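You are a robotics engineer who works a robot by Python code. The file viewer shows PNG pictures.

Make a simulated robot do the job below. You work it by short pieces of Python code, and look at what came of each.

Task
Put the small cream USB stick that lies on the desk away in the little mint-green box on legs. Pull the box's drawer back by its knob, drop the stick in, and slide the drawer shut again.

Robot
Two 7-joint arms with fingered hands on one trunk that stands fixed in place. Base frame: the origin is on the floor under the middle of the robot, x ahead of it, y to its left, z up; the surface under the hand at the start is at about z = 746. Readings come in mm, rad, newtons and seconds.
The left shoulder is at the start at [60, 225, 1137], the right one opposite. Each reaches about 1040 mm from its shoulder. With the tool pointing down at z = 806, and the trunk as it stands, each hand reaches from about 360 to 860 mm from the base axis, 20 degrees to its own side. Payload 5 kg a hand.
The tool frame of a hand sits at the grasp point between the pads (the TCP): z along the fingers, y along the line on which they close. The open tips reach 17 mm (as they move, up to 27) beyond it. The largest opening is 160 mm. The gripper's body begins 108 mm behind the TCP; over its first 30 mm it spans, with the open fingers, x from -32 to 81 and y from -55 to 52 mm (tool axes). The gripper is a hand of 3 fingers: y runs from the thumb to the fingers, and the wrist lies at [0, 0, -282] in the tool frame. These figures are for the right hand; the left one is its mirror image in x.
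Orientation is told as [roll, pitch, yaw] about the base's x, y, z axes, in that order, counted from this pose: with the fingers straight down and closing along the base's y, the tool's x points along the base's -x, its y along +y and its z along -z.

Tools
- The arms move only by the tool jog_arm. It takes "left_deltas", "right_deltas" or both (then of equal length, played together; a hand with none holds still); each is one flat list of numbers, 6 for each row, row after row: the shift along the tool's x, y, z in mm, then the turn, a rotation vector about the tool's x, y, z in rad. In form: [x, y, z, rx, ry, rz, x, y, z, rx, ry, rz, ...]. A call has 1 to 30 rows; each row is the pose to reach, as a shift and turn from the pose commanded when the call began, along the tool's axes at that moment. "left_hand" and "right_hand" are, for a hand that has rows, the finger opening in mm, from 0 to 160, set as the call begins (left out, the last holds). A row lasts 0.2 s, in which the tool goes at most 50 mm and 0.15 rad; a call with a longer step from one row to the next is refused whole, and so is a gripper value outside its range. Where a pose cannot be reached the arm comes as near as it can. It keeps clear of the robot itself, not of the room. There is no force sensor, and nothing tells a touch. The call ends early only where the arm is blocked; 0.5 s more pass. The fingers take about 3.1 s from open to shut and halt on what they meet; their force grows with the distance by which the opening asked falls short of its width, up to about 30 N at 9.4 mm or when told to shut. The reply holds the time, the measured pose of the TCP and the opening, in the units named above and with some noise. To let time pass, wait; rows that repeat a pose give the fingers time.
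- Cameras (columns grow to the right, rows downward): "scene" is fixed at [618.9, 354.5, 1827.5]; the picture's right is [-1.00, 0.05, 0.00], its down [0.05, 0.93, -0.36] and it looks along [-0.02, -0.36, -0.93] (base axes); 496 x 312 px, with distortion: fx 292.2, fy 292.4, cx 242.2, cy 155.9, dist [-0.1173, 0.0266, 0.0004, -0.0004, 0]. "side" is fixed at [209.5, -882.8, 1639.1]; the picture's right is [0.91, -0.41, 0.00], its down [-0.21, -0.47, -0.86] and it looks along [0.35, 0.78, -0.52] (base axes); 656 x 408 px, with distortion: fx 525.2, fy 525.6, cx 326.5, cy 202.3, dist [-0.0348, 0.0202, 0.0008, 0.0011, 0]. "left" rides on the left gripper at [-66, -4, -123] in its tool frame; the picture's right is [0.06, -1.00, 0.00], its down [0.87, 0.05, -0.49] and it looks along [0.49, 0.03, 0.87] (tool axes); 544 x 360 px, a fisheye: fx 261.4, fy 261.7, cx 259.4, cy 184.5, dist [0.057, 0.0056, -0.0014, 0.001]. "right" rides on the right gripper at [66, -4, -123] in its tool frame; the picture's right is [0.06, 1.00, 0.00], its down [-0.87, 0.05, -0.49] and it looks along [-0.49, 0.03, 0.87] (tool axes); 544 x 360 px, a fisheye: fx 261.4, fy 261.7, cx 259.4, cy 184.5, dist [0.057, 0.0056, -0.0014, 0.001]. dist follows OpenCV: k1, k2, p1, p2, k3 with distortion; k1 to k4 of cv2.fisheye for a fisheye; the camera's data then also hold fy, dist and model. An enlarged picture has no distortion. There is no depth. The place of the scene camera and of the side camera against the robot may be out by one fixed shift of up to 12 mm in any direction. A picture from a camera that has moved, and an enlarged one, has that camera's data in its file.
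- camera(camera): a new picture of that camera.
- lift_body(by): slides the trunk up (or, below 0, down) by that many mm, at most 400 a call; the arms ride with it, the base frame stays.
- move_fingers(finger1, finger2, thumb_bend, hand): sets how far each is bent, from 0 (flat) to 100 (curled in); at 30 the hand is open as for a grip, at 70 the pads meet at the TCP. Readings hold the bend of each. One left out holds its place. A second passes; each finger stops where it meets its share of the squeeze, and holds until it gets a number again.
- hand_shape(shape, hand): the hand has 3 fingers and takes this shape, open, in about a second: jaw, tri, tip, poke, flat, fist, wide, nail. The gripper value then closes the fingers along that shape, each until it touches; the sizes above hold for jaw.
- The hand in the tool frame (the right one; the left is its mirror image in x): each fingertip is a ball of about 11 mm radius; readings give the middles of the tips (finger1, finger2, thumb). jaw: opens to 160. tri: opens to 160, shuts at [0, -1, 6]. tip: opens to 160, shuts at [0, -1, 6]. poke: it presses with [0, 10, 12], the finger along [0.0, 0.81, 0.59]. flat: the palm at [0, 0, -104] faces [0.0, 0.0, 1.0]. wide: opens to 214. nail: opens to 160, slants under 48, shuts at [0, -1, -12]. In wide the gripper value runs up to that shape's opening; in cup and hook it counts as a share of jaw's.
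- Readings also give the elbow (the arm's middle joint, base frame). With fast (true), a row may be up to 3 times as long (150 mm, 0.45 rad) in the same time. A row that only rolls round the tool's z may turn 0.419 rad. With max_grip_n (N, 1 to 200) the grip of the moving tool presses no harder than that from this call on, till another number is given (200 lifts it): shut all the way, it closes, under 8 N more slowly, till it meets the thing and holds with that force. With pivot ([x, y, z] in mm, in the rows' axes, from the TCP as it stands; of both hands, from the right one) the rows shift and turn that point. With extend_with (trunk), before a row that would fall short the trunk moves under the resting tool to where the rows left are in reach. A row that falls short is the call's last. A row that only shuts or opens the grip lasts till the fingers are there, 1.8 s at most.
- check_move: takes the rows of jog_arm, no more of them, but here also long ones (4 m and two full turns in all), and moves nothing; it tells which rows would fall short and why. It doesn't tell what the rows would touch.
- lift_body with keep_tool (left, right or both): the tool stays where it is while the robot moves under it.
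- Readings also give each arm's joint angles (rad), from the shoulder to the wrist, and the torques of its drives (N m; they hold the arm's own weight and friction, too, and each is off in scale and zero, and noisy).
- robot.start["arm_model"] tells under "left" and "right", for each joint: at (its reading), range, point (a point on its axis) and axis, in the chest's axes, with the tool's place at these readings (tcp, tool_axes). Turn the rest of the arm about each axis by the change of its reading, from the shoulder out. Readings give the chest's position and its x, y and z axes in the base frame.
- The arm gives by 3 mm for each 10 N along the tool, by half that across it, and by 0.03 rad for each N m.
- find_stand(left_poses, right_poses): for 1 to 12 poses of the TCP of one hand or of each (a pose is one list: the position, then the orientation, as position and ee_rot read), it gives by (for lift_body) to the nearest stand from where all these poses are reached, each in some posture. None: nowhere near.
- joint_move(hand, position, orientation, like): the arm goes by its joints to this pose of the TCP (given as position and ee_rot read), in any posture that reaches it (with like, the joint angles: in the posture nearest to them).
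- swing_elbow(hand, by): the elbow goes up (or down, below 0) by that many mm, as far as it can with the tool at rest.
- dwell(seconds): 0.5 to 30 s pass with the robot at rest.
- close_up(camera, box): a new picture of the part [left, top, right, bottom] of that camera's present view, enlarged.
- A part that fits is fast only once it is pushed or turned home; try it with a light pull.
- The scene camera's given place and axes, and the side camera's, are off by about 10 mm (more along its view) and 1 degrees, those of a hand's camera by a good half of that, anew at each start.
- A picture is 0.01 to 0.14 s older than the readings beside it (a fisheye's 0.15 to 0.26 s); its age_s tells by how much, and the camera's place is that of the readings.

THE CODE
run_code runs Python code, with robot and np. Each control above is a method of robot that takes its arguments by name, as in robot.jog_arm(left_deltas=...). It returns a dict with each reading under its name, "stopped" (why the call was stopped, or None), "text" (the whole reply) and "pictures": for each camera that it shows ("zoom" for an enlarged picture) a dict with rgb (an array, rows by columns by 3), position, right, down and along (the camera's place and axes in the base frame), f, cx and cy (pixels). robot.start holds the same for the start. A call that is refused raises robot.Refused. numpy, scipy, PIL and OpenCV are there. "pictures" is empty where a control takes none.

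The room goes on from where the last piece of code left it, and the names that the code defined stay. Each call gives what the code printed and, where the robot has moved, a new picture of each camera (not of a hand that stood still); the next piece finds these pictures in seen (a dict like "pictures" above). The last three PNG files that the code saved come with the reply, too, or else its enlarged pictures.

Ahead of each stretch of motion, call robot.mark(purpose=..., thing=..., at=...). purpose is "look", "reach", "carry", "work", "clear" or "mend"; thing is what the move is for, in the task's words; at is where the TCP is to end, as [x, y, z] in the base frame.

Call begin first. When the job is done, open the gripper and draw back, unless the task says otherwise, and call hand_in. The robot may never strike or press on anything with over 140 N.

Request:
begin()

```text
The code runs in /workdir/runs/start0.
time: 0.0
left_position: [450.1, 281.2, 1253.3]
left_ee_rot: [-0.003, 0.0, 0.0]
left_finger_gap: 159.8
left_shape: jaw
left_bend: [30.0, 30.0, 30.0]
left_fingertips: [[-14.7, 90.9, 5.8], [15.2, 91.0, 6.3], [0.0, -92.3, 4.6]]
left_joint angles: [-0.157, 0.014, 0.044, 1.717, -0.904, 1.796, 1.253]
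left_joint torques: [-4.55, -10.17, 4.93, -9.45, -0.15, 0.02, 0.06]
left_elbow: [105.9, 352.7, 1519.2]
right_position: [571.3, -134.2, 1208.2]
right_ee_rot: [0.002, 0.0, -0.002]
right_finger_gap: 160.1
right_shape: jaw
right_bend: [30.0, 30.0, 30.0]
right_fingertips: [[14.6, 90.2, 7.4], [-14.7, 90.4, 6.7], [0.4, -91.7, 4.8]]
right_joint angles: [-0.284, 0.424, 0.131, 1.429, -0.909, 1.738, -1.62]
right_joint torques: [-6.6, -19.09, 5.45, -11.31, -0.06, -0.01, -0.39]
right_elbow: [252.7, -287.5, 1487.0]
trunk travel left (down, up): [-525.0, 65.0]
chest position: [0.6, 0.7, 1148.1]
chest axes: [[1.0, -0.0004, -0.0001], [0.0004, 1.0, 0.0], [0.0001, 0.0, 1.0]]
at 0 s; pictures: scene, right, left, side
```

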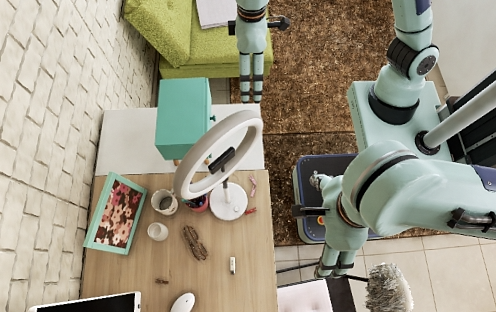

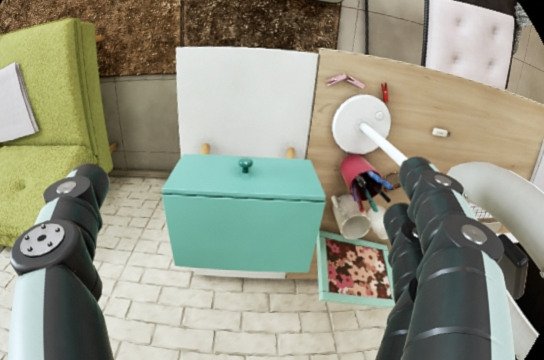

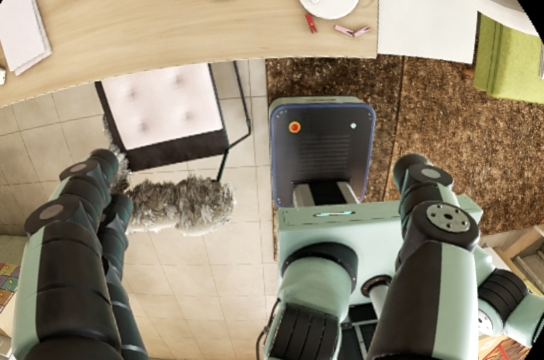

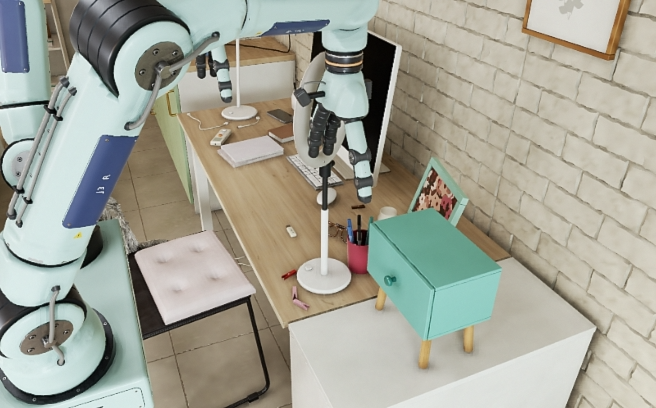

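```python
import json
print(robot.start.keys())
for k,v in robot.start['pictures'].items():
    print(k,{a:(b if a!='rgb' else b.shape) for a,b in v.items()})
print(robot.start['arm_model'])
from PIL import Image
Z={}
def cu(name,cam,box):
    r=robot.close_up(camera=cam,box=box)
    p=r['pictures']['zoom']
    Z[name]=p
    Image.fromarray(p['rgb']).save(name+'.png')
    print(name,{a:(b if a!='rgb' else b.shape) for a,b in p.items()})
    return p
cu('s_stick','scene',[195,235,275,295])
cu('sd_stick','side',[240,190,350,270])
cu('sd_box','side',[340,190,520,380])
```

```text
dict_keys(['stopped', 'text', 'time', 'left_position', 'left_ee_rot', 'left_finger_gap', 'left_shape', 'left_bend', 'left_fingertips', 'left_joint angles', 'left_joint torques', 'left_elbow', 'right_position', 'right_ee_rot', 'right_finger_gap', 'right_shape', 'right_bend', 'right_fingertips', 'right_joint angles', 'right_joint torques', 'right_elbow', 'trunk travel left (down, up)', 'chest position', 'chest axes', 'pictures', 'arm_model'])
scene {'position': array([ 618.9,  354.5, 1827.5]), 'right': array([-0.9988,  0.049 ,  0.    ]), 'down': array([ 0.0456,  0.9301, -0.3644]), 'along': array([-0.0179, -0.3639, -0.9313]), 'f': 292.2, 'cx': 242.2, 'cy': 155.9, 'fy': 292.4, 'dist': array([-0.1173,  0.0266,  0.0004, -0.0004,  0.    ]), 'model': 'radial', 'age_s': 0.118, 'rgb': (312, 496, 3)}
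right {'position': array([ 505.5, -139.5, 1330.4]), 'right': array([-0.0631,  0.998 ,  0.0014]), 'down': array([0.87  , 0.0543, 0.49  ]), 'along': array([ 0.4889,  0.0321, -0.8717]), 'f': 261.4, 'cx': 259.4, 'cy': 184.5, 'fy': 261.7, 'dist': array([ 0.057 ,  0.0056, -0.0014,  0.001 ]), 'model': 'fisheye', 'age_s': 0.172, 'rgb': (360, 544, 3)}
left {'position': array([ 519.1,  277.1, 1377.1]), 'right': array([-0.0634, -0.9979,  0.0026]), 'down': array([-0.8683,  0.0565,  0.4928]), 'along': array([-0.4919,  0.029 , -0.8701]), 'f': 261.4, 'cx': 259.4, 'cy': 184.5, 'fy': 261.7, 'dist': array([ 0.057 ,  0.0056, -0.0014,  0.001 ]), 'model': 'fisheye', 'age_s': 0.187, 'rgb': (360, 544, 3)}
side {'position': array([ 209.5, -882.8, 1639.1]), 'right': array([ 0.9133, -0.4073,  0.    ]), 'down': array([-0.2105, -0.4721, -0.8561]), 'along': array([ 0.3487,  0.7818, -0.5169]), 'f': 525.2, 'cx': 326.5, 'cy': 202.3, 'fy': 525.6, 'dist': array([-0.0348,  0.0202,  0.0008,  0.0011,  0.    ]), 'model': 'radial', 'age_s': 0.107, 'rgb': (408, 656, 3)}
{'left': {'at': [-0.15778, 0.01361, 0.04294, 1.71723, -0.90426, 1.79629, 1.25297], 'range': [[-2.25147, 2.25147], [-1.46608, 2.05949], [-2.56563, 2.56563], [0.03491, 2.56563], [-2.86234, 2.86234], [-2.86234, 2.86234], [-3.00197, 3.00197]], 'point': [[59.9, 166.2, -171.3], [59.9, 224.8, -10.9], [61.6, 265.8, 102.4], [103.5, 354.2, 368.8], [218.9, 339.1, 396.0], [451.4, 281.6, 376.3], [451.4, 281.5, 306.3]], 'axis': [[-0.0001, 0.3429, 0.9394], [0.1571, 0.9277, -0.3386], [-0.0135, -0.3408, -0.9401], [0.1993, 0.9203, -0.3365], [-0.9674, 0.2396, 0.0822], [-0.2708, 0.823, 0.4994], [-0.0001, 0.0009, 1.0]], 'slides': [False, False, False, False, False, False, False], 'tcp': [451.4, 281.3, 94.5], 'tool_axes': [[-1.0, -0.0001, -0.0001], [-0.0001, 1.0, -0.0009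], [0.0001, -0.0009, -1.0]]}, 'right': {'at': [-0.28449, 0.42412, 0.13055, 1.42925, -0.90967, 1.738, -1.62019], 'range': [[-2.25147, 2.25147], [-1.46608, 2.05949], [-2.56563, 2.56563], [0.03491, 2.56563], [-2.86234, 2.86234], [-2.86234, 2.86234], [-3.00197, 3.00197]], 'point': [[59.9, -166.3, -171.4], [59.9, -224.9, -10.9], [107.5, -249.5, 97.0], [250.9, -287.6, 339.0], [360.8, -245.9, 360.8], [571.8, -135.0, 330.9], [571.8, -134.8, 260.9]], 'axis': [[0.0001, 0.3429, -0.9394], [-0.2807, 0.9016, 0.3291], [0.3949, -0.2041, 0.8958], [-0.3922, 0.8443, 0.3652], [0.8782, 0.4618, -0.1245], [0.0436, 0.8657, -0.4986], [0.0001, 0.0018, -1.0]], 'slides': [False, False, False, False, False, False, False], 'tcp': [571.8, -134.4, 49.2], 'tool_axes': [[-1.0, 0.001, -0.0001], [0.001, 1.0, 0.0018], [0.0001, 0.0018, -1.0]]}}
s_stick {'position': array([ 618.9,  354.5, 1827.5]), 'right': array([-0.9988,  0.049 ,  0.    ]), 'down': array([ 0.0456,  0.9301, -0.3644]), 'along': array([-0.0179, -0.3639, -0.9313]), 'f': 1436.2, 'cx': 284.5, 'cy': -392.1, 'age_s': 0.118, 'rgb': (312, 496, 3)}
sd_stick {'position': array([ 209.5, -882.8, 1639.1]), 'right': array([ 0.9133, -0.4073,  0.    ]), 'down': array([-0.2105, -0.4721, -0.8561]), 'along': array([ 0.3487,  0.7818, -0.5169]), 'f': 2699.3, 'cx': 490.2, 'cy': 63.3, 'age_s': 0.107, 'rgb': (412, 656, 3)}
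sd_box {'position': array([ 209.5, -882.8, 1639.1]), 'right': array([ 0.9133, -0.4073,  0.    ]), 'down': array([-0.2105, -0.4721, -0.8561]), 'along': array([ 0.3487,  0.7818, -0.5169]), 'f': 1132.0, 'cx': 103.7, 'cy': 26.7, 'age_s': 0.107, 'rgb': (412, 656, 3)}
at 0 s; pictures: s_stick.png, sd_stick.png, sd_box.png
```

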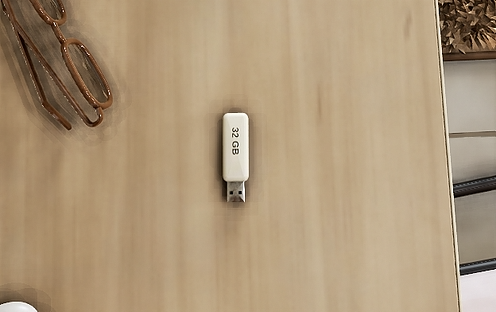

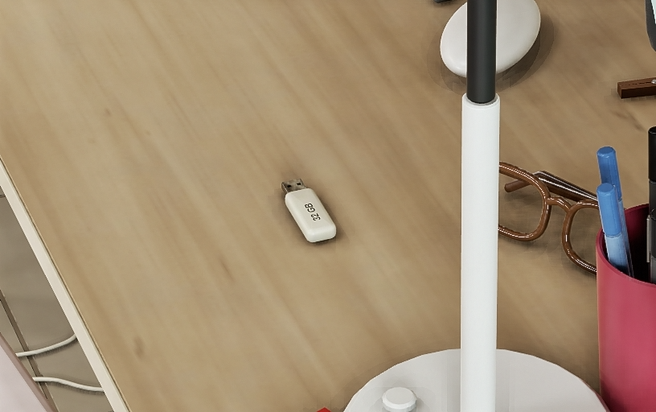

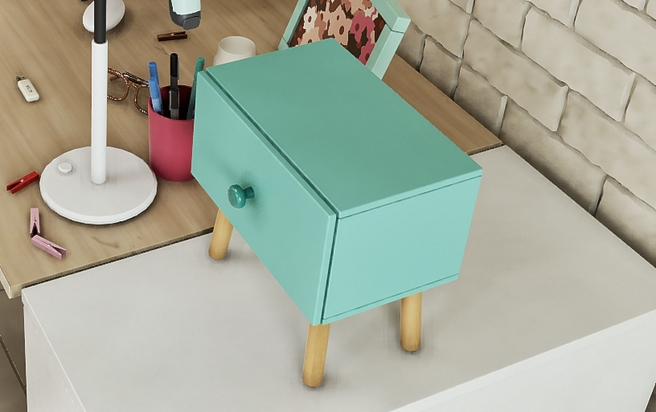

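```python
cu('s_box','scene',[130,65,280,175])
cu('r_box','right',[150,130,350,290])
cu('s_all','scene',[70,90,310,312])
```

```text
s_box {'position': array([ 618.9,  354.5, 1827.5]), 'right': array([-0.9988,  0.049 ,  0.    ]), 'down': array([ 0.0456,  0.9301, -0.3644]), 'along': array([-0.0179, -0.3639, -0.9313]), 'f': 806.2, 'cx': 354.3, 'cy': 257.9, 'age_s': 0.118, 'rgb': (312, 496, 3)}
r_box {'position': array([ 505.5, -139.5, 1330.4]), 'right': array([-0.0631,  0.998 ,  0.0014]), 'down': array([0.87  , 0.0543, 0.49  ]), 'along': array([ 0.4889,  0.0321, -0.8717]), 'f': 649.1, 'cx': 299.6, 'cy': 199.3, 'age_s': 0.172, 'rgb': (544, 544, 3)}
s_all {'position': array([ 618.9,  354.5, 1827.5]), 'right': array([-0.9988,  0.049 ,  0.    ]), 'down': array([ 0.0456,  0.9301, -0.3644]), 'along': array([-0.0179, -0.3639, -0.9313]), 'f': 384.6, 'cx': 323.3, 'cy': 90.8, 'age_s': 0.118, 'rgb': (312, 496, 3)}
at 0 s; pictures: s_box.png, r_box.png, s_all.png
```

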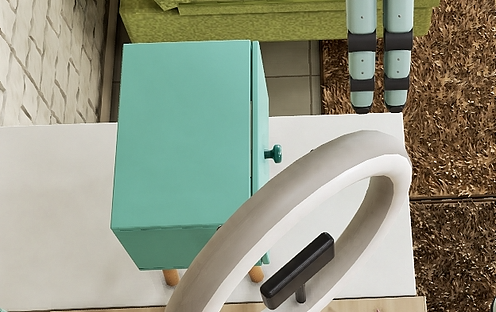

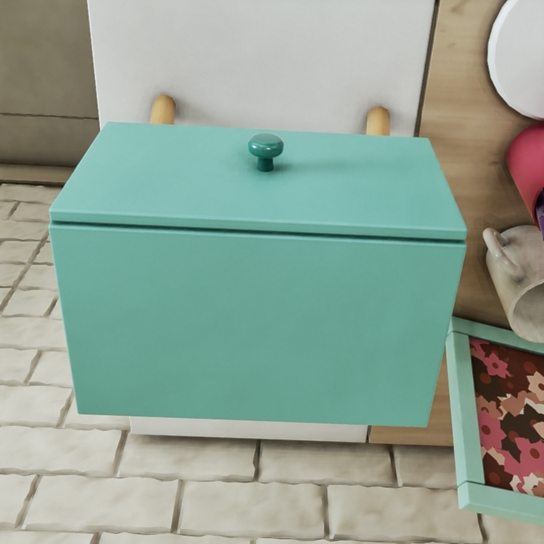

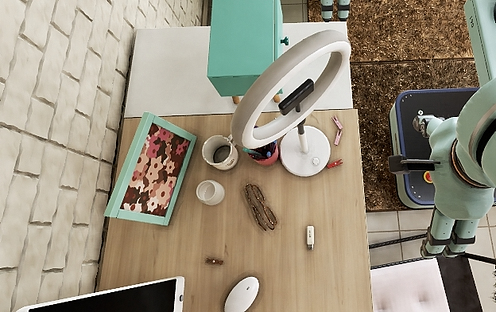

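```python
cu('r_knob','right',[216,145,276,185])
cu('sd_knob','side',[360,255,430,305])
cu('sd_lamp','side',[240,30,460,320])
```

```text
r_knob {'position': array([ 505.5, -139.5, 1330.4]), 'right': array([-0.0631,  0.998 ,  0.0014]), 'down': array([0.87  , 0.0543, 0.49  ]), 'along': array([ 0.4889,  0.0321, -0.8717]), 'f': 2029.4, 'cx': 377.7, 'cy': 425.0, 'age_s': 0.172, 'rgb': (544, 544, 3)}
sd_knob {'position': array([ 209.5, -882.8, 1639.1]), 'right': array([ 0.9133, -0.4073,  0.    ]), 'down': array([-0.2105, -0.4721, -0.8561]), 'along': array([ 0.3487,  0.7818, -0.5169]), 'f': 4314.6, 'cx': -235.6, 'cy': -432.6, 'age_s': 0.107, 'rgb': (412, 656, 3)}
sd_lamp {'position': array([ 209.5, -882.8, 1639.1]), 'right': array([ 0.9133, -0.4073,  0.    ]), 'down': array([-0.2105, -0.4721, -0.8561]), 'along': array([ 0.3487,  0.7818, -0.5169]), 'f': 742.8, 'cx': 294.6, 'cy': 244.8, 'age_s': 0.107, 'rgb': (412, 656, 3)}
at 0 s; pictures: r_knob.png, sd_knob.png, sd_lamp.png
```

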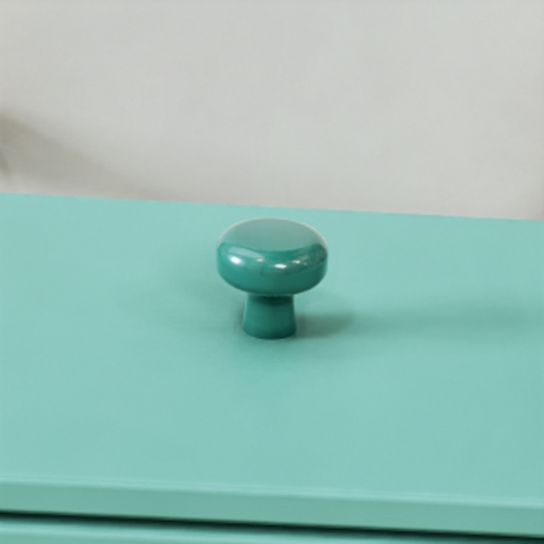

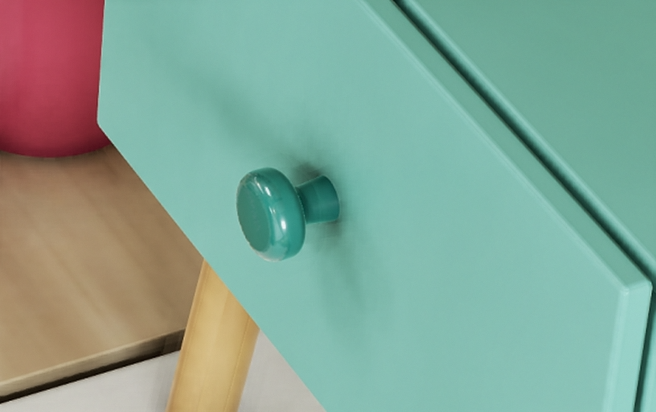

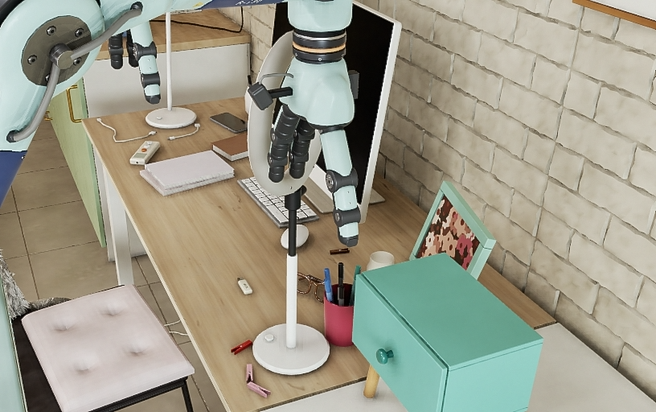

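```python
import cv2
from scipy.spatial.transform import Rotation as Rot
np.set_printoptions(precision=1,suppress=True)
def ray(p,u,v):
    if 'dist' in p:
        K=np.array([[p['f'],0,p['cx']],[0,p['fy'],p['cy']],[0,0,1.]])
        pt=np.array([[[u,v]]],float)
        if p['model']=='fisheye': x,y=cv2.fisheye.undistortPoints(pt,K,np.array(p['dist'],float))[0,0]
        else: x,y=cv2.undistortPoints(pt,K,np.array(p['dist'],float))[0,0]
    else:
        x=(u-p['cx'])/p['f']; y=(v-p['cy'])/p['f']
    d=p['right']*x+p['down']*y+p['along']
    return np.array(p['position'],float),d/np.linalg.norm(d)
def tri(*obs):
    A=np.zeros((3,3));b=np.zeros(3);R=[]
    for n,u,v in obs:
        o,d=ray(Z[n] if isinstance(n,str) else n,u,v);M=np.eye(3)-np.outer(d,d);A+=M;b+=M@o;R.append((o,M))
    X=np.linalg.solve(A,b)
    return X,np.array([np.linalg.norm(M@(X-o)) for o,M in R])
def onz(n,u,v,z):
    o,d=ray(Z[n] if isinstance(n,str) else n,u,v);return o+d*(z-o[2])/d[2]
def proj(p,X):
    X=np.atleast_2d(X)-p['position']
    c=np.stack([X@p['right'],X@p['down'],X@p['along']],1)
    if 'dist' in p:
        K=np.array([[p['f'],0,p['cx']],[0,p['fy'],p['cy']],[0,0,1.]])
        if p['model']=='fisheye': return cv2.fisheye.projectPoints(c[None].astype(float),np.zeros(3),np.zeros(3),K,np.array(p['dist'],float))[0][0]
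        return cv2.projectPoints(c.astype(float),np.zeros(3),np.zeros(3),K,np.array(p['dist'],float))[0][:,0]
    return np.stack([c[:,0]/c[:,2]*p['f']+p['cx'],c[:,1]/c[:,2]*p['f']+p['cy']],1)
for k,v in robot.start['pictures'].items(): Z[k+'0']=v
print('stick text',tri(('s_stick',236,142),('sd_stick',312,212)))
print('stick plug end',tri(('s_stick',236,201),('sd_stick',291,181)))
print('stick far end',tri(('s_stick',236,114),('sd_stick',322,236)))
print('knob face',tri(('r_knob',271,235),('sd_knob',254,218),('s_box',281,154)))
print('knob face r+sd',tri(('r_knob',271,235),('sd_knob',254,218)))
print('knob base',tri(('r_knob',269,325),('sd_knob',327,198)))
print('top back -y',tri(('r_box',78,413),('sd_box',482,169),('s_box',123,44)))
print('top back +y',tri(('r_box',427,426),('sd_box',334,39),('s_box',110,228)))
print('top front -y',tri(('r_box',49,226),('sd_box',340,211),('s_box',250,40)))
print('top front +y',tri(('r_box',466,245),('sd_box',205,69)))
print('front top -y',tri(('r_box',50,211),('sd_box',330,215),('s_box',259,41)))
print('front top +y',tri(('r_box',466,231),('sd_box',197,72)))
print('front bot -y',tri(('r_box',107,122),('sd_box',313,325)))
print('front bot +y',tri(('r_box',429,138),('sd_box',191,172)))
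print('lamp base',tri(('s_all',304,151),('sd_lamp',291,346),('right0',361,126)))
print('cabinet corner',tri(('sd_box',22,290),('right0',318,53)))
print('desk corner',tri(('sd_box',10,290),('right0',320,48),('s_all',357,109)))
```

```text
stick text (array([646.5, 336.5, 759.3]), array([5.5, 5.5]))
stick plug end (array([647.8, 374.6, 757.3]), array([5.6, 5.6]))
stick far end (array([645.7, 318. , 754.5]), array([5.7, 5.7]))
knob face (array([ 684.2, -146.7,  921.8]), array([5.6, 7.6, 3.5]))
knob face r+sd (array([ 679.5, -149.6,  927.6]), array([5.8, 5.8]))
knob base (array([ 701.2, -149.4,  927.1]), array([6., 6.]))
top back -y (array([ 872.5, -271.9,  992.8]), array([8.3, 9.8, 3.4]))
top back +y (array([875.5, -21.5, 990.7]), array([5.7, 7.1, 1.6]))
top front -y (array([ 715.7, -271.9,  993.1]), array([7.7, 7.7, 3.8]))
top front +y (array([714.6, -21.9, 992.1]), array([5.7, 5.7]))
front top -y (array([ 705.6, -271. ,  991.5]), array([7.8, 7.3, 3.3]))
front top +y (array([704.4, -23.7, 992.1]), array([5.8, 5.8]))
front bot -y (array([ 700.6, -273.3,  863.3]), array([7.2, 7.2]))
front bot +y (array([703.3, -22.7, 858.2]), array([4.7, 4.7]))
lamp base (array([655.4, 115.3, 755.5]), array([6.2, 7.6, 4. ]))
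cabinet corner (array([501.6, -13.2, 750.3]), array([2.1, 2.1]))
desk corner (array([494. ,  -6.2, 744.9]), array([6.2, 3.9, 7. ]))
at 0 s; pictures: none, as the robot has not moved
```

```python
cu('s_ring','scene',[150,95,290,225])
cu('sd_ring','side',[270,40,390,215])
cu('s_rtips','scene',[225,65,280,110])
```

```text
s_ring {'position': array([ 618.9,  354.5, 1827.5]), 'right': array([-1.,  0.,  0.]), 'down': array([ 0. ,  0.9, -0.4]), 'along': array([-0. , -0.4, -0.9]), 'f': 688.5, 'cx': 301.7, 'cy': 145.8, 'age_s': 0.118, 'rgb': (312, 496, 3)}
sd_ring {'position': array([ 209.5, -882.8, 1639.1]), 'right': array([ 0.9, -0.4,  0. ]), 'down': array([-0.2, -0.5, -0.9]), 'along': array([ 0.3,  0.8, -0.5]), 'f': 1231.0, 'cx': 319.9, 'cy': 381.7, 'age_s': 0.107, 'rgb': (412, 656, 3)}
s_rtips {'position': array([ 618.9,  354.5, 1827.5]), 'right': array([-1.,  0.,  0.]), 'down': array([ 0. ,  0.9, -0.4]), 'along': array([-0. , -0.4, -0.9]), 'f': 1974.4, 'cx': 177.0, 'cy': 622.4, 'age_s': 0.118, 'rgb': (312, 496, 3)}
at 0 s; pictures: s_ring.png, sd_ring.png, s_rtips.png
```

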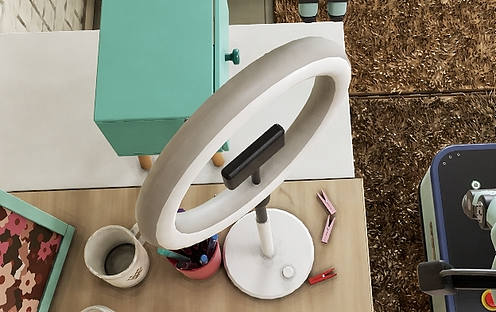

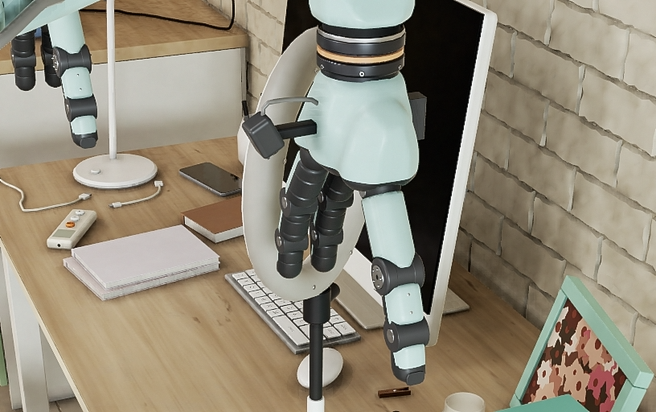

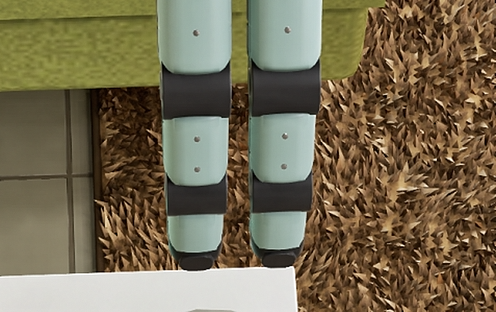

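```python
cu('sd_rtips','side',[295,120,395,210])
cu('r_desk','right',[300,40,480,200])
cu('l_desk','left',[280,0,400,70])
```

```text
sd_rtips {'position': array([ 209.5, -882.8, 1639.1]), 'right': array([ 0.9, -0.4,  0. ]), 'down': array([-0.2, -0.5, -0.9]), 'along': array([ 0.3,  0.8, -0.5]), 'f': 2399.1, 'cx': 243.3, 'cy': 376.2, 'age_s': 0.107, 'rgb': (412, 656, 3)}
r_desk {'position': array([ 505.5, -139.5, 1330.4]), 'right': array([-0.1,  1. ,  0. ]), 'down': array([0.9, 0.1, 0.5]), 'along': array([ 0.5,  0. , -0.9]), 'f': 530.6, 'cx': -83.3, 'cy': 457.3, 'age_s': 0.172, 'rgb': (544, 544, 3)}
l_desk {'position': array([ 519.1,  277.1, 1377.1]), 'right': array([-0.1, -1. ,  0. ]), 'down': array([-0.9,  0.1,  0.5]), 'along': array([-0.5,  0. , -0.9]), 'f': 896.7, 'cx': -74.8, 'cy': 884.5, 'age_s': 0.187, 'rgb': (544, 544, 3)}
at 0 s; pictures: sd_rtips.png, r_desk.png, l_desk.png
```

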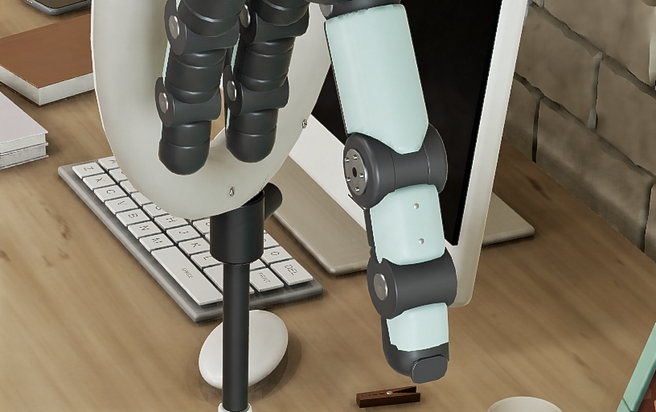

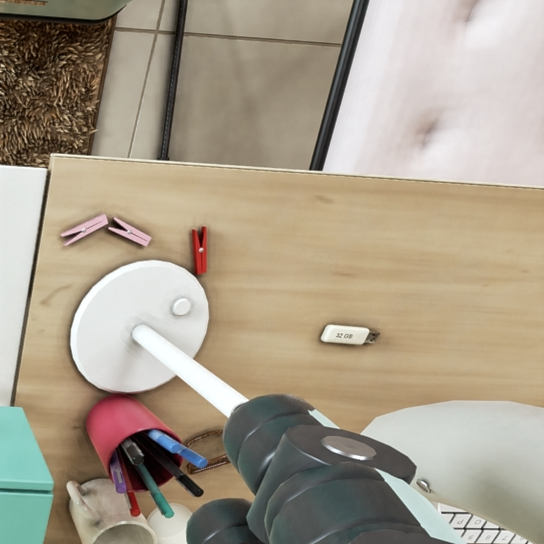

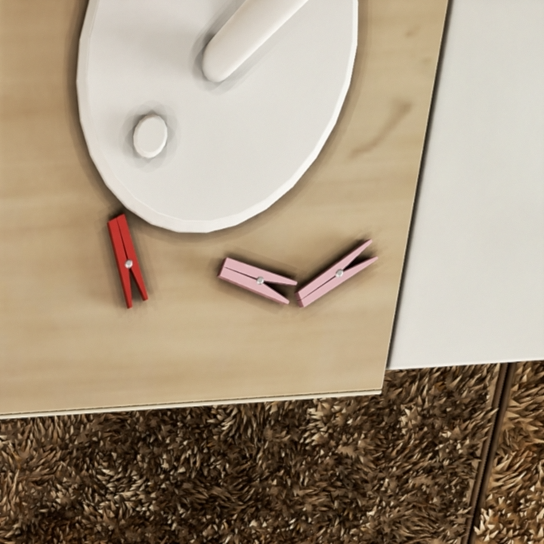

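```python
from scipy.optimize import least_squares
np.set_printoptions(precision=2,suppress=True)
def camof(n):
    if n.startswith('sd_') or n.startswith('side'): return 'side'
    if n.startswith('s_') or n.startswith('scene'): return 'scene'
    if n.startswith('r_') or n.startswith('right'): return 'right'
    return 'left'
def corr(p,c):
    R=np.stack([p['right'],p['down'],p['along']],1)
    U,_,Vt=np.linalg.svd(R);R=U@Vt
    q=dict(p); q['position']=p['position']+R@c[:3]
    R2=R@Rot.from_rotvec(c[3:]).as_matrix()
    q['right'],q['down'],q['along']=R2.T
    return q
R0=np.diag([-1.,1,-1])
def Rof(rpy): return Rot.from_euler('xyz',rpy).as_matrix()@R0
def tool(r,h): return np.array(r[h+'_position'],float),Rof(r[h+'_ee_rot'])
pr,Rr=tool(robot.start,'right'); pl,Rl=tool(robot.start,'left')
OBS={
'red':[('l_desk',129,264),('r_desk',201,249),('s_ring',322,277)],
'pink1':[('l_desk',260,281),('r_desk',126,232)],
'pink2':[('l_desk',340,273),('r_desk',87,228)],
'button':[('l_desk',150,136),('r_desk',182,306),('s_ring',288,271),('sd_box',65,166)],
'deskc':[('l_desk',383,390),('r_desk',51,155),('s_ring',362,178),('sd_box',10,290)],
'text':[('r_desk',345,336),('s_stick',236,142),('sd_stick',312,212)],
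'plug':[('s_stick',236,201),('sd_stick',291,181),('r_desk',378,336)],
'knobface':[('r_knob',271,235),('sd_knob',254,218),('s_box',281,154)],
'tb-':[('r_box',78,413),('sd_box',482,169),('s_box',123,44)],
'tb+':[('r_box',427,426),('sd_box',334,39),('s_box',110,228)],
'tf-':[('r_box',49,226),('sd_box',340,211),('s_box',250,40)],
'tf+':[('r_box',466,245),('sd_box',205,69)],
'ft-':[('r_box',50,211),('sd_box',330,215),('s_box',259,41)],
'ft+':[('r_box',466,231),('sd_box',197,72)],
'fb-':[('r_box',107,122),('sd_box',313,325)],
'fb+':[('r_box',429,138),('sd_box',191,172)],
'f1':[('s_rtips',277,243),('sd_rtips',182,151)],
'f2':[('s_rtips',196,246),('sd_rtips',251,139)],
'th':[('sd_rtips',413,353)],
}
KN={'f1':(pr+Rr@np.array([15,91,6]),2.5),'f2':(pr+Rr@np.array([-15,91,6]),2.5),'th':(pr+Rr@np.array([0,-92,5]),2.5)}
ZP={'deskc':(746,2.),'text':(755,3)}
cams=['scene','side','right','left']
def BA():
    global C,P
    names=list(OBS)
    X0=[KN[n][0] if n in KN else tri(*OBS[n])[0] for n in names]
    def res(x):
        c={k:x[6*i:6*i+6] for i,k in enumerate(cams)};r=[]
        for k in cams:
            s=(7,0.012) if k in('scene','side') else (3.5,0.007)
            r+=list(c[k][:3]/s[0])+list(c[k][3:]/s[1])
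        cache={}
        for i,n in enumerate(names):
            X=x[24+3*i:27+3*i]
            for im,u,v in OBS[n]:
                if im not in cache: cache[im]=corr(Z[im],c[camof(im)])
                p=cache[im]
                d=np.linalg.norm(X-p['position'])
                sig=np.hypot(1.5,p['f']*0.7/d)
                r+=list((proj(p,X)[0]-[u,v])/sig)
            if n in KN: r+=list((X-KN[n][0])/KN[n][1])
            if n in ZP: r.append((X[2]-ZP[n][0])/ZP[n][1])
        return np.array(r)
    s=least_squares(res,np.r_[np.zeros(24),np.ravel(X0)],loss='soft_l1',x_scale='jac')
    C={k:s.x[6*i:6*i+6] for i,k in enumerate(cams)}
    P={n:s.x[24+3*i:27+3*i] for i,n in enumerate(names)}
    print('cost',s.cost,len(s.fun))
    for k in cams: print(k,C[k][:3],np.degrees(C[k][3:]))
    for n in names: print(n,P[n],[np.round(proj(corr(Z[im],C[camof(im)]),P[n])[0]-[u,v],1).tolist() for im,u,v in OBS[n]])
BA()
def cz(n): return corr(Z[n],C[camof(n)])
```

```text
cost 10.329682192475211 133
scene [ 1.96 -2.42 -7.46] [ 0.05  0.32 -0.37]
side [ 2.3  -4.37 -7.49] [-0.17 -0.03 -0.89]
right [ 3.52 -6.05  6.45] [ 0.01 -0.23  0.31]
left [1.14 0.55 0.33] [-0.07  0.13  0.11]
red [565.94 152.95 756.3 ] [[-0.5, -0.1], [-0.2, 0.5], [1.2, -1.0]]
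pink1 [553.5   75.43 752.04] [[-0.0, -0.6], [0.1, -1.1]]
pink2 [553.28  33.28 761.66] [[0.0, 0.7], [-0.1, 1.2]]
button [620.63 146.11 767.09] [[0.5, 0.3], [0.4, 0.8], [0.1, 0.8], [0.1, 0.4]]
deskc [492.27  -9.28 746.16] [[0.2, -0.3], [0.4, -0.4], [-0.5, 0.1], [-0.2, 0.4]]
text [642.46 334.94 757.9 ] [[-0.3, -0.9], [-0.7, 0.3], [-0.1, 0.2]]
plug [643.03 373.15 755.92] [[0.4, 0.1], [-0.6, -0.1], [-0.5, 1.0]]
knobface [ 680.5  -148.45  925.32] [[1.0, -0.2], [0.6, 0.2], [0.4, -0.7]]
tb- [ 869.92 -272.73  994.13] [[0.3, 0.2], [0.6, 0.0], [1.0, 0.1]]
tb+ [871.78 -22.93 991.76] [[-0.6, 0.2], [-0.5, -0.1], [-0.1, 0.4]]
tf- [ 713.14 -272.5   994.85] [[0.1, 0.2], [-0.4, 0.3], [-0.2, -0.3]]
tf+ [713.11 -23.23 992.93] [[0.1, -0.8], [1.0, -0.6]]
ft- [ 703.49 -271.47  993.06] [[-0.3, -0.3], [-0.6, -0.1], [-1.3, 0.1]]
ft+ [703.09 -25.04 992.92] [[0.2, -1.0], [1.3, -0.7]]
fb- [ 703.08 -272.31  859.52] [[-0.0, 0.1], [-0.1, 0.0]]
fb+ [703.05 -23.77 858.21] [[-0.0, 0.1], [-0.1, 0.0]]
f1 [ 556.59  -42.8  1202.43] [[0.8, 0.1], [0.9, -0.0]]
f2 [ 587.37  -42.98 1202.44] [[-0.7, -0.4], [-1.1, 0.2]]
th [ 571.3  -227.11 1201.75] [[-0.2, -0.5]]
at 0 s; pictures: none, as the robot has not moved
```

```python
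def ringpts(x,n=200):
    c=x[:3];az,el,R=x[3:6]
    nrm=np.array([np.cos(az)*np.cos(el),np.sin(az)*np.cos(el),np.sin(el)])
    a=np.cross([0,0,1],nrm);a/=np.linalg.norm(a);b=np.cross(nrm,a)
    t=np.linspace(0,2*np.pi,n,endpoint=False)
    return c+R*(np.outer(np.cos(t),a)+np.outer(np.sin(t),b))
outl={'s_ring':[(303,38),(335,42),(351,72),(340,108),(300,160),(250,208),(200,240),(165,249),(140,228),(137,203),(160,152),(210,97),(260,58)],
'sd_ring':[(305,31),(280,52),(258,100),(243,160),(243,220),(262,275),(295,300),(335,275),(362,225)],
'r_desk':[(372,422),(420,404),(480,401),(540,408)]}
def res(x):
    Q=ringpts(x,720);r=[]
    for im,pts in outl.items():
        p=cz(im)
        for u,v in pts:
            o,d=ray(p,u,v);W=Q-o;r.append(np.min(np.linalg.norm(W-np.outer(W@d,d),axis=1))-x[6])
    r.append((x[6]-17)*0.5)
    return np.array(r)
best=None
for az in (2.3,2.5):
  for zc in (1150,1200):
    s=least_squares(res,[655,115,zc,az,0,110,17],x_scale=[10,10,10,.1,.1,10,5],diff_step=1e-3)
    print(s.cost,s.x)
    if best is None or s.cost<best.cost: best=s
RING=best.x;print(best.fun)
Q=ringpts(RING);print(Q.min(0),Q.max(0),ringpts(RING,8))
ims=[]
for im in ['s_ring','sd_ring','right0']:
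    a=Z[im]['rgb'].copy()
    for u,v in proj(cz(im),Q): cv2.circle(a,(int(u),int(v)),1,(255,0,0),-1)
    Image.fromarray(a).save('o_'+im+'.png')
print('lamp base',tri((cz('l_desk'),218,66),(cz('r_desk'),140,334),(cz('s_ring'),267,253)))
print('feet',onz(cz('sd_box'),313,384,748),onz(cz('sd_box'),411,348,748),onz(cz('sd_box'),217,257,748))
print('cab',tri((cz('sd_box'),22,290),(cz('l_desk'),391,370),(cz('r_desk'),47,168)))
for nm,(u,v) in dict(a=(223,115),b=(249,115),c=(223,180),d=(249,180),e=(227,202),f=(245,202)).items(): print(nm,onz(cz('s_stick'),u,v,753))
p=cz('r_knob');print('knob dia',(328-217)/p['f']*((P['knobface']-p['position'])@p['along']))
print('knob base',tri((cz('r_knob'),269,325),(cz('sd_knob'),327,198)))
```

```text
15.635417208994436 [ 650.44  114.02 1222.38    2.29   -0.01  111.95   17.05]
15.635406396902194 [ 650.44  114.02 1222.38    2.29   -0.01  111.95   17.05]
87.46077812342254 [ 656.87  125.02 1226.47    2.29   -0.01  133.96    7.36]
15.635408534833628 [ 650.44  114.02 1222.38    2.29   -0.01  111.95   17.05]
[ 0.5  -1.06 -0.58  0.74 -0.83 -0.29 -0.44  0.87 -0.87  0.71  1.4   0.01
 -0.01 -1.74  1.62  0.69  1.66  0.45 -1.82  2.19 -1.14 -1.61  1.15  0.21
 -0.69 -1.09  0.02]
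[ 565.87   40.66 1110.43] [ 735.    187.37 1334.32] [[ 565.87   40.66 1222.38]
 [ 590.21   62.64 1301.53]
 [ 649.83  114.72 1334.32]
 [ 709.8   166.39 1301.53]
 [ 735.    187.37 1222.38]
 [ 710.66  165.39 1143.22]
 [ 651.05  113.32 1110.43]
 [ 591.07   61.65 1143.22]]
lamp base (array([651.37, 112.42, 760.35]), array([3.25, 1.65, 1.82]))
feet [ 729.43 -253.51  748.  ] [ 850.29 -252.72  748.  ] [728.36 -52.66 748.  ]
cab (array([503.78, -12.24, 745.48]), array([1.6 , 1.12, 0.93]))
a [650.72 316.24 753.  ]
b [632.26 317.07 753.  ]
c [651.99 359.15 753.  ]
d [633.81 359.97 753.  ]
e [649.62 373.51 753.  ]
f [637.1  374.07 753.  ]
knob dia 23.63101164468036
knob base (array([ 702.02, -148.44,  925.16]), array([0.02, 0.02]))
at 0 s; pictures: o_s_ring.png, o_sd_ring.png, o_right0.png
```

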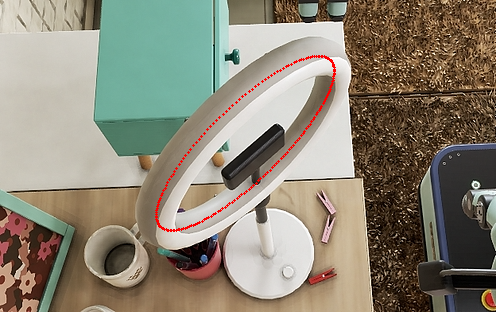

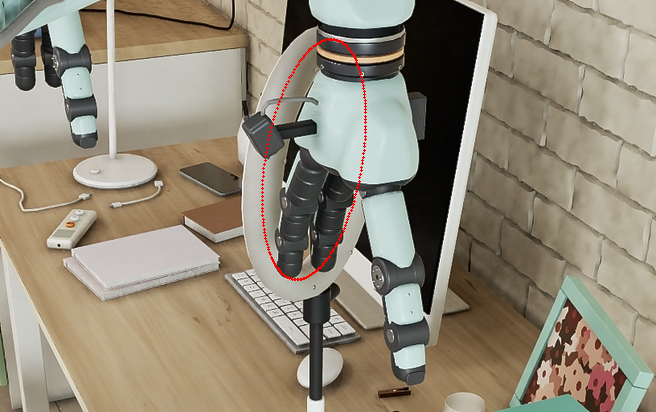

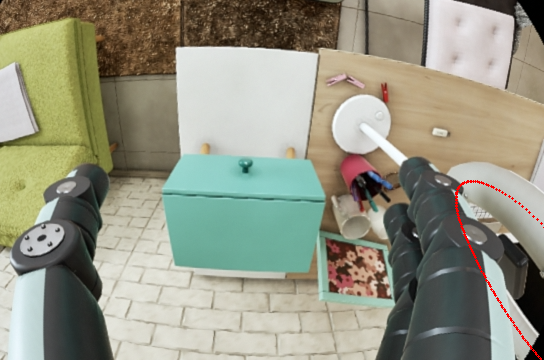

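```python
from scipy.spatial.transform import Slerp
from scipy.interpolate import CubicSpline, PchipInterpolator
AM=robot.start['arm_model']
def fk(h,q,chest):
    m=AM[h];R=np.eye(3);t=np.zeros(3);pts=[]
    for i in range(7):
        p=np.array(m['point'][i]);a=np.array(m['axis'][i]);a=a/np.linalg.norm(a)
        pts.append(R@p+t)
        Ri=Rot.from_rotvec(a*(q[i]-m['at'][i])).as_matrix()
        t=t+R@(p-Ri@p);R=R@Ri
    return np.array(pts)+chest,R@np.array(m['tcp'])+t+chest,R@np.array(m['tool_axes']).T
last=robot.start
ch=np.array(last['chest position'])
for h in('left','right'):
    pts,t,R=fk(h,last[h+'_joint angles'],ch);print(h,pts,t,last[h+'_position'],last[h+'_elbow'])
def rows_from(p0,R0_,poses):
    out=[]
    for p,R in poses:
        out+=list(R0_.T@(p-p0))+list(Rot.from_matrix(R0_.T@R).as_rotvec())
    return [float(x) for x in out]
def path(way,vmax=44,wmax=0.13,n=None,ease=0.25):
    # way: list of (p,R); smooth curve through them, eased at both ends
    Pp=np.array([w[0] for w in way]);Rs=Rot.from_matrix([w[1] for w in way])
    seg=[max(np.linalg.norm(Pp[i+1]-Pp[i])/vmax,(Rs[i].inv()*Rs[i+1]).magnitude()/wmax,1e-3) for i in range(len(way)-1)]
    s=np.r_[0,np.cumsum(seg)]
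    cp=PchipInterpolator(s,Pp) if len(way)>2 else (lambda x: Pp[0]+np.outer(np.atleast_1d(x)/s[-1],Pp[1]-Pp[0]))
    sl=Slerp(s,Rs)
    ss=np.linspace(0,s[-1],400);pp=cp(ss);rr=sl(np.clip(ss,0,s[-1]))
    ds=np.maximum(np.linalg.norm(np.diff(pp,axis=0),axis=1)/vmax,(rr[:-1].inv()*rr[1:]).magnitude()/wmax)+1e-9
    L=np.r_[0,np.cumsum(ds)]
    if n is None: n=int(np.ceil(L[-1]/(1-ease)))
    tt=np.linspace(0,1,1001);v=np.minimum(1,np.minimum(tt,1-tt)/ease);u=np.cumsum(v);u=(u-u[0])/(u[-1]-u[0])
    uu=np.interp(np.arange(1,n+1)/n,tt,u)*L[-1]
    sq=np.clip(np.interp(uu,L,ss),0,s[-1])
    return [(p,R) for p,R in zip(cp(sq),sl(sq).as_matrix())]
d=np.radians
for pit in(-90,-75,-60):
    Rg=Rof([0,d(pit),0])
    ps=[(np.array([630,-148,926.]),Rg),(np.array([680,-148,926.]),Rg),(np.array([570,-148,926.]),Rg)]
    r=robot.check_move(right_deltas=rows_from(pr,Rr,ps))
    print(pit,r['text'])
```

```text
left [[  60.5   166.9   976.8 ]
 [  60.5   225.5  1137.2 ]
 [  62.25  266.49 1250.5 ]
 [ 104.25  354.87 1516.89]
 [ 219.65  339.73 1544.09]
 [ 452.13  282.15 1524.37]
 [ 452.14  282.04 1454.37]] [ 452.16  281.81 1242.57] [450.1, 281.2, 1253.3] [105.9, 352.7, 1519.2]
right [[  60.5  -165.6   976.7 ]
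 [  60.5  -224.2  1137.2 ]
 [ 108.09 -248.83 1245.1 ]
 [ 251.48 -286.99 1487.09]
 [ 361.39 -245.32 1508.93]
 [ 572.41 -134.45 1479.12]
 [ 572.41 -134.19 1409.12]] [ 572.39 -133.6  1197.42] [571.3, -134.2, 1208.2] [252.7, -287.5, 1487.0]
-90 every row is in reach
right fingertips at the last pose, as now bent (base frame): [[577.0, -58.0, 909.0], [577.0, -58.0, 939.0], [575.0, -240.0, 924.0]]
-75 right hand would fall short: row 3 (row 3: joint 4 at its end (1 is at the shoulder); short by 9.0 mm and 0.0 rad; the last pose is in reach with the trunk moved by 50.0 mm; with extend_with the robot looks for a place from which the rows are in reach)
right fingertips at the last pose, as now bent (base frame): [[573.0, -58.0, 908.0], [581.0, -58.0, 937.0], [575.0, -240.0, 923.0]]
-60 right hand would fall short: row 3 (row 3: joint 4 at its end (1 is at the shoulder); short by 8.0 mm and 0.0 rad; the last pose is in reach with the trunk moved by 50.0 mm; with extend_with the robot looks for a place from which the rows are in reach)
right fingertips at the last pose, as now bent (base frame): [[569.0, -58.0, 908.0], [584.0, -58.0, 934.0], [575.0, -240.0, 922.0]]
at 0 s; pictures: scene, side
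```

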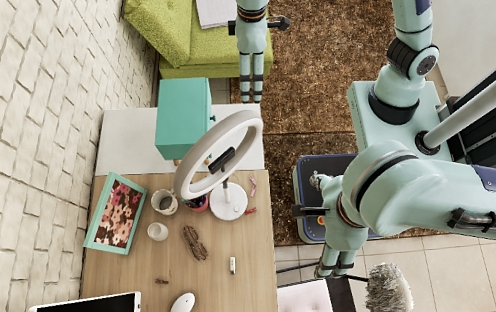

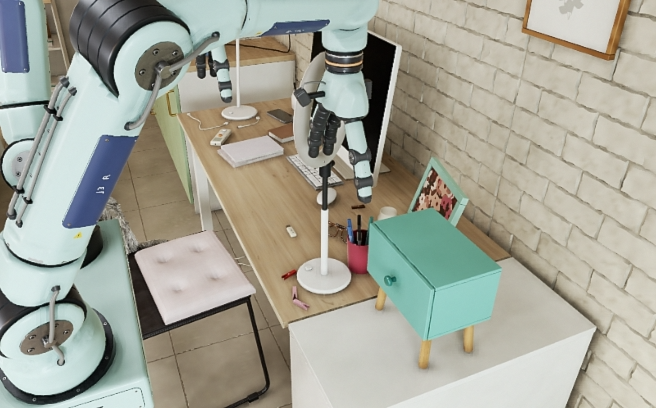

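```python
cu('r_th','right',[40,140,140,230]); cu('r_f','right',[365,140,475,250])
def circ(im,p,X,r,col):
    d=X-p['position'];D=np.linalg.norm(d);d/=D
    a=np.cross(d,[0.3,0.2,1]);a/=np.linalg.norm(a);b=np.cross(d,a)
    t=np.linspace(0,2*np.pi,40)
    for u,v in proj(p,X+r*(np.outer(np.cos(t),a)+np.outer(np.sin(t),b))):
        if abs(u)<3000 and abs(v)<3000: cv2.circle(im,(int(round(u)),int(round(v))),1,col,-1)
ims=[]
for n in('r_th','r_f'):
    a=Z[n]['rgb'].copy()
    for t in([15,91,6],[-15,91,6],[0,-92,5]):
        X=pr+Rr@np.array(t);circ(a,Z[n],X,11,(255,0,0));circ(a,cz(n),X,11,(0,0,255))
    ims.append(a)
Image.fromarray(np.hstack(ims)).save('o1.png')
ims=[]
for n in('s_rtips','sd_rtips'):
    a=Z[n]['rgb'].copy()
    for t in([15,91,6],[-15,91,6],[0,-92,5]):
        X=pr+Rr@np.array(t);circ(a,Z[n],X,11,(255,0,0));circ(a,cz(n),X,11,(0,0,255))
    Image.fromarray(a).save('o_'+n+'.png')
```

```text
r_th {'position': array([ 505.5, -139.5, 1330.4]), 'right': array([-0.06,  1.  ,  0.  ]), 'down': array([0.87, 0.05, 0.49]), 'along': array([ 0.49,  0.03, -0.87]), 'f': 952.1, 'cx': 1005.4, 'cy': 269.5, 'age_s': 0.172, 'rgb': (544, 544, 3)}
r_f {'position': array([ 505.5, -139.5, 1330.4]), 'right': array([-0.06,  1.  ,  0.  ]), 'down': array([0.87, 0.05, 0.49]), 'along': array([ 0.49,  0.03, -0.87]), 'f': 880.3, 'cx': -372.8, 'cy': 226.0, 'age_s': 0.172, 'rgb': (544, 544, 3)}
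at 0 s; pictures: o1.png, o_s_rtips.png, o_sd_rtips.png
```

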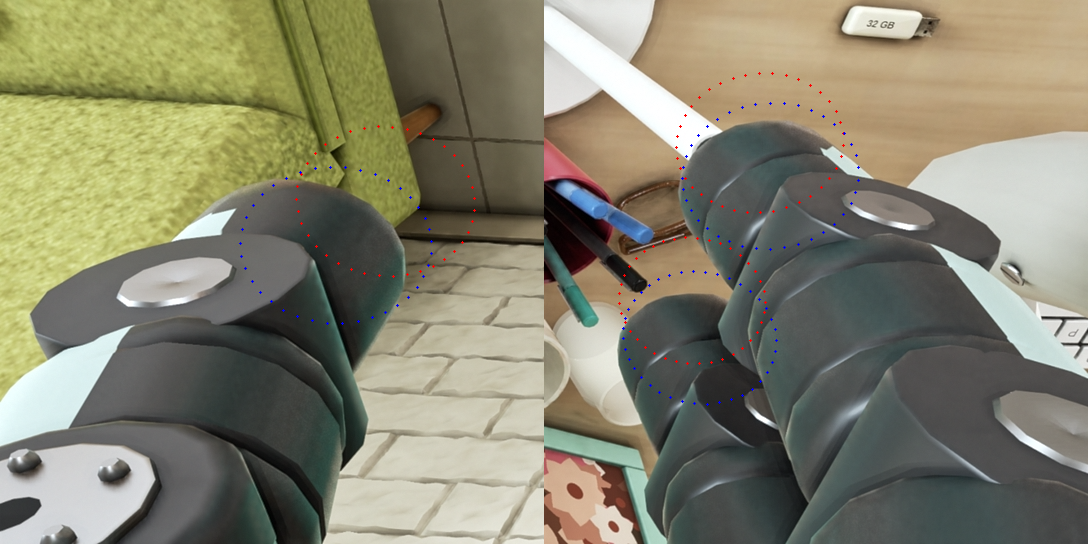

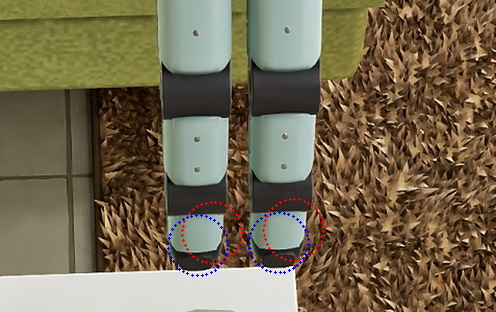

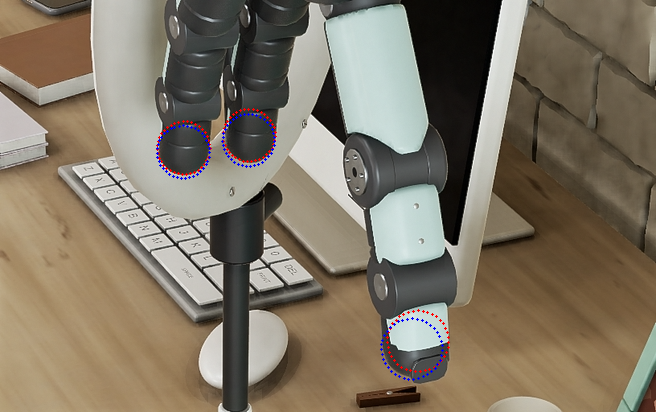

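```python
OBS['f1'].append(('r_f',223,187));OBS['f2'].append(('r_f',153,353));OBS['th'].append(('r_th',316,255))
import io,contextlib
with contextlib.redirect_stdout(io.StringIO()): BA()
print(C,P['knobface'],P['ft-'],P['ft+'],P['text'])
CMD={'right':(pr.copy(),Rof([0,0,0])),'left':(pl.copy(),Rof([0,0,0]))}
def show(r,h):
    print('t',r['time'],'stopped',r['stopped'])
    for k in('position','ee_rot','finger_gap','bend','fingertips','joint angles','joint torques','elbow'): print(' ',h,k,r[h+'_'+k])
    print('  chest',r['chest position'])
def go(h,poses,grip=None,check=True,**kw):
    global last
    rows=rows_from(*CMD[h],poses)
    if check:
        c=robot.check_move(**{h+'_deltas':rows})
        if 'every row is in reach' not in c['text']:
            print('NOT MOVED',c['text']);return None
    a={h+'_deltas':rows};a.update(kw)
    if grip is not None: a[h+'_hand']=grip
    r=robot.jog_arm(**a);last=r
    CMD[h]=(poses[-1][0].copy(),poses[-1][1].copy())
    show(r,h);return r
RG=Rof([0,d(-90),0])
way=[CMD['right'],(np.array([598,-143,1050.]),Rof([0,d(-32),0])),(np.array([618,-149,950.]),Rof([0,d(-66),0])),(np.array([635,-150,926.]),RG)]
ps=path(way);print(len(ps))
robot.mark(purpose='reach',thing="the drawer's knob",at=[679,-150,926])
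r=go('right',ps,grip=46)
```

```text
{'scene': array([ 1.02, -3.83, -5.87, -0.  ,  0.01, -0.01]), 'side': array([ 2.88, -5.77, -5.52, -0.  , -0.  , -0.01]), 'right': array([ 4.15, -8.  ,  7.52, -0.  , -0.  ,  0.01]), 'left': array([ 0.97,  0.59,  0.59, -0.  ,  0.  ,  0.  ])} [ 679.88 -147.53  924.56] [ 702.84 -270.43  992.04] [702.36 -24.33 992.05] [641.87 335.29 757.53]
17
t 5.8 stopped None
  right position [635.0, -149.4, 933.1]
  right ee_rot [2.246, -1.567, -2.247]
  right finger_gap 46.9
  right bend [59.0, 59.0, 58.0]
  right fingertips [[15.1, 32.9, 5.7], [-15.1, 32.3, 6.1], [0.7, -34.8, 5.1]]
  right joint angles [-0.925, 1.625, -0.826, 2.335, 1.223, -1.923, -0.194]
  right joint torques [-6.25, -20.54, -6.29, -0.06, 1.33, -0.32, -0.32]
  right elbow [319.9, 75.1, 1194.6]
  chest [0.5, 0.6, 1149.2]
at 6 s; pictures: scene, right, left, side
```

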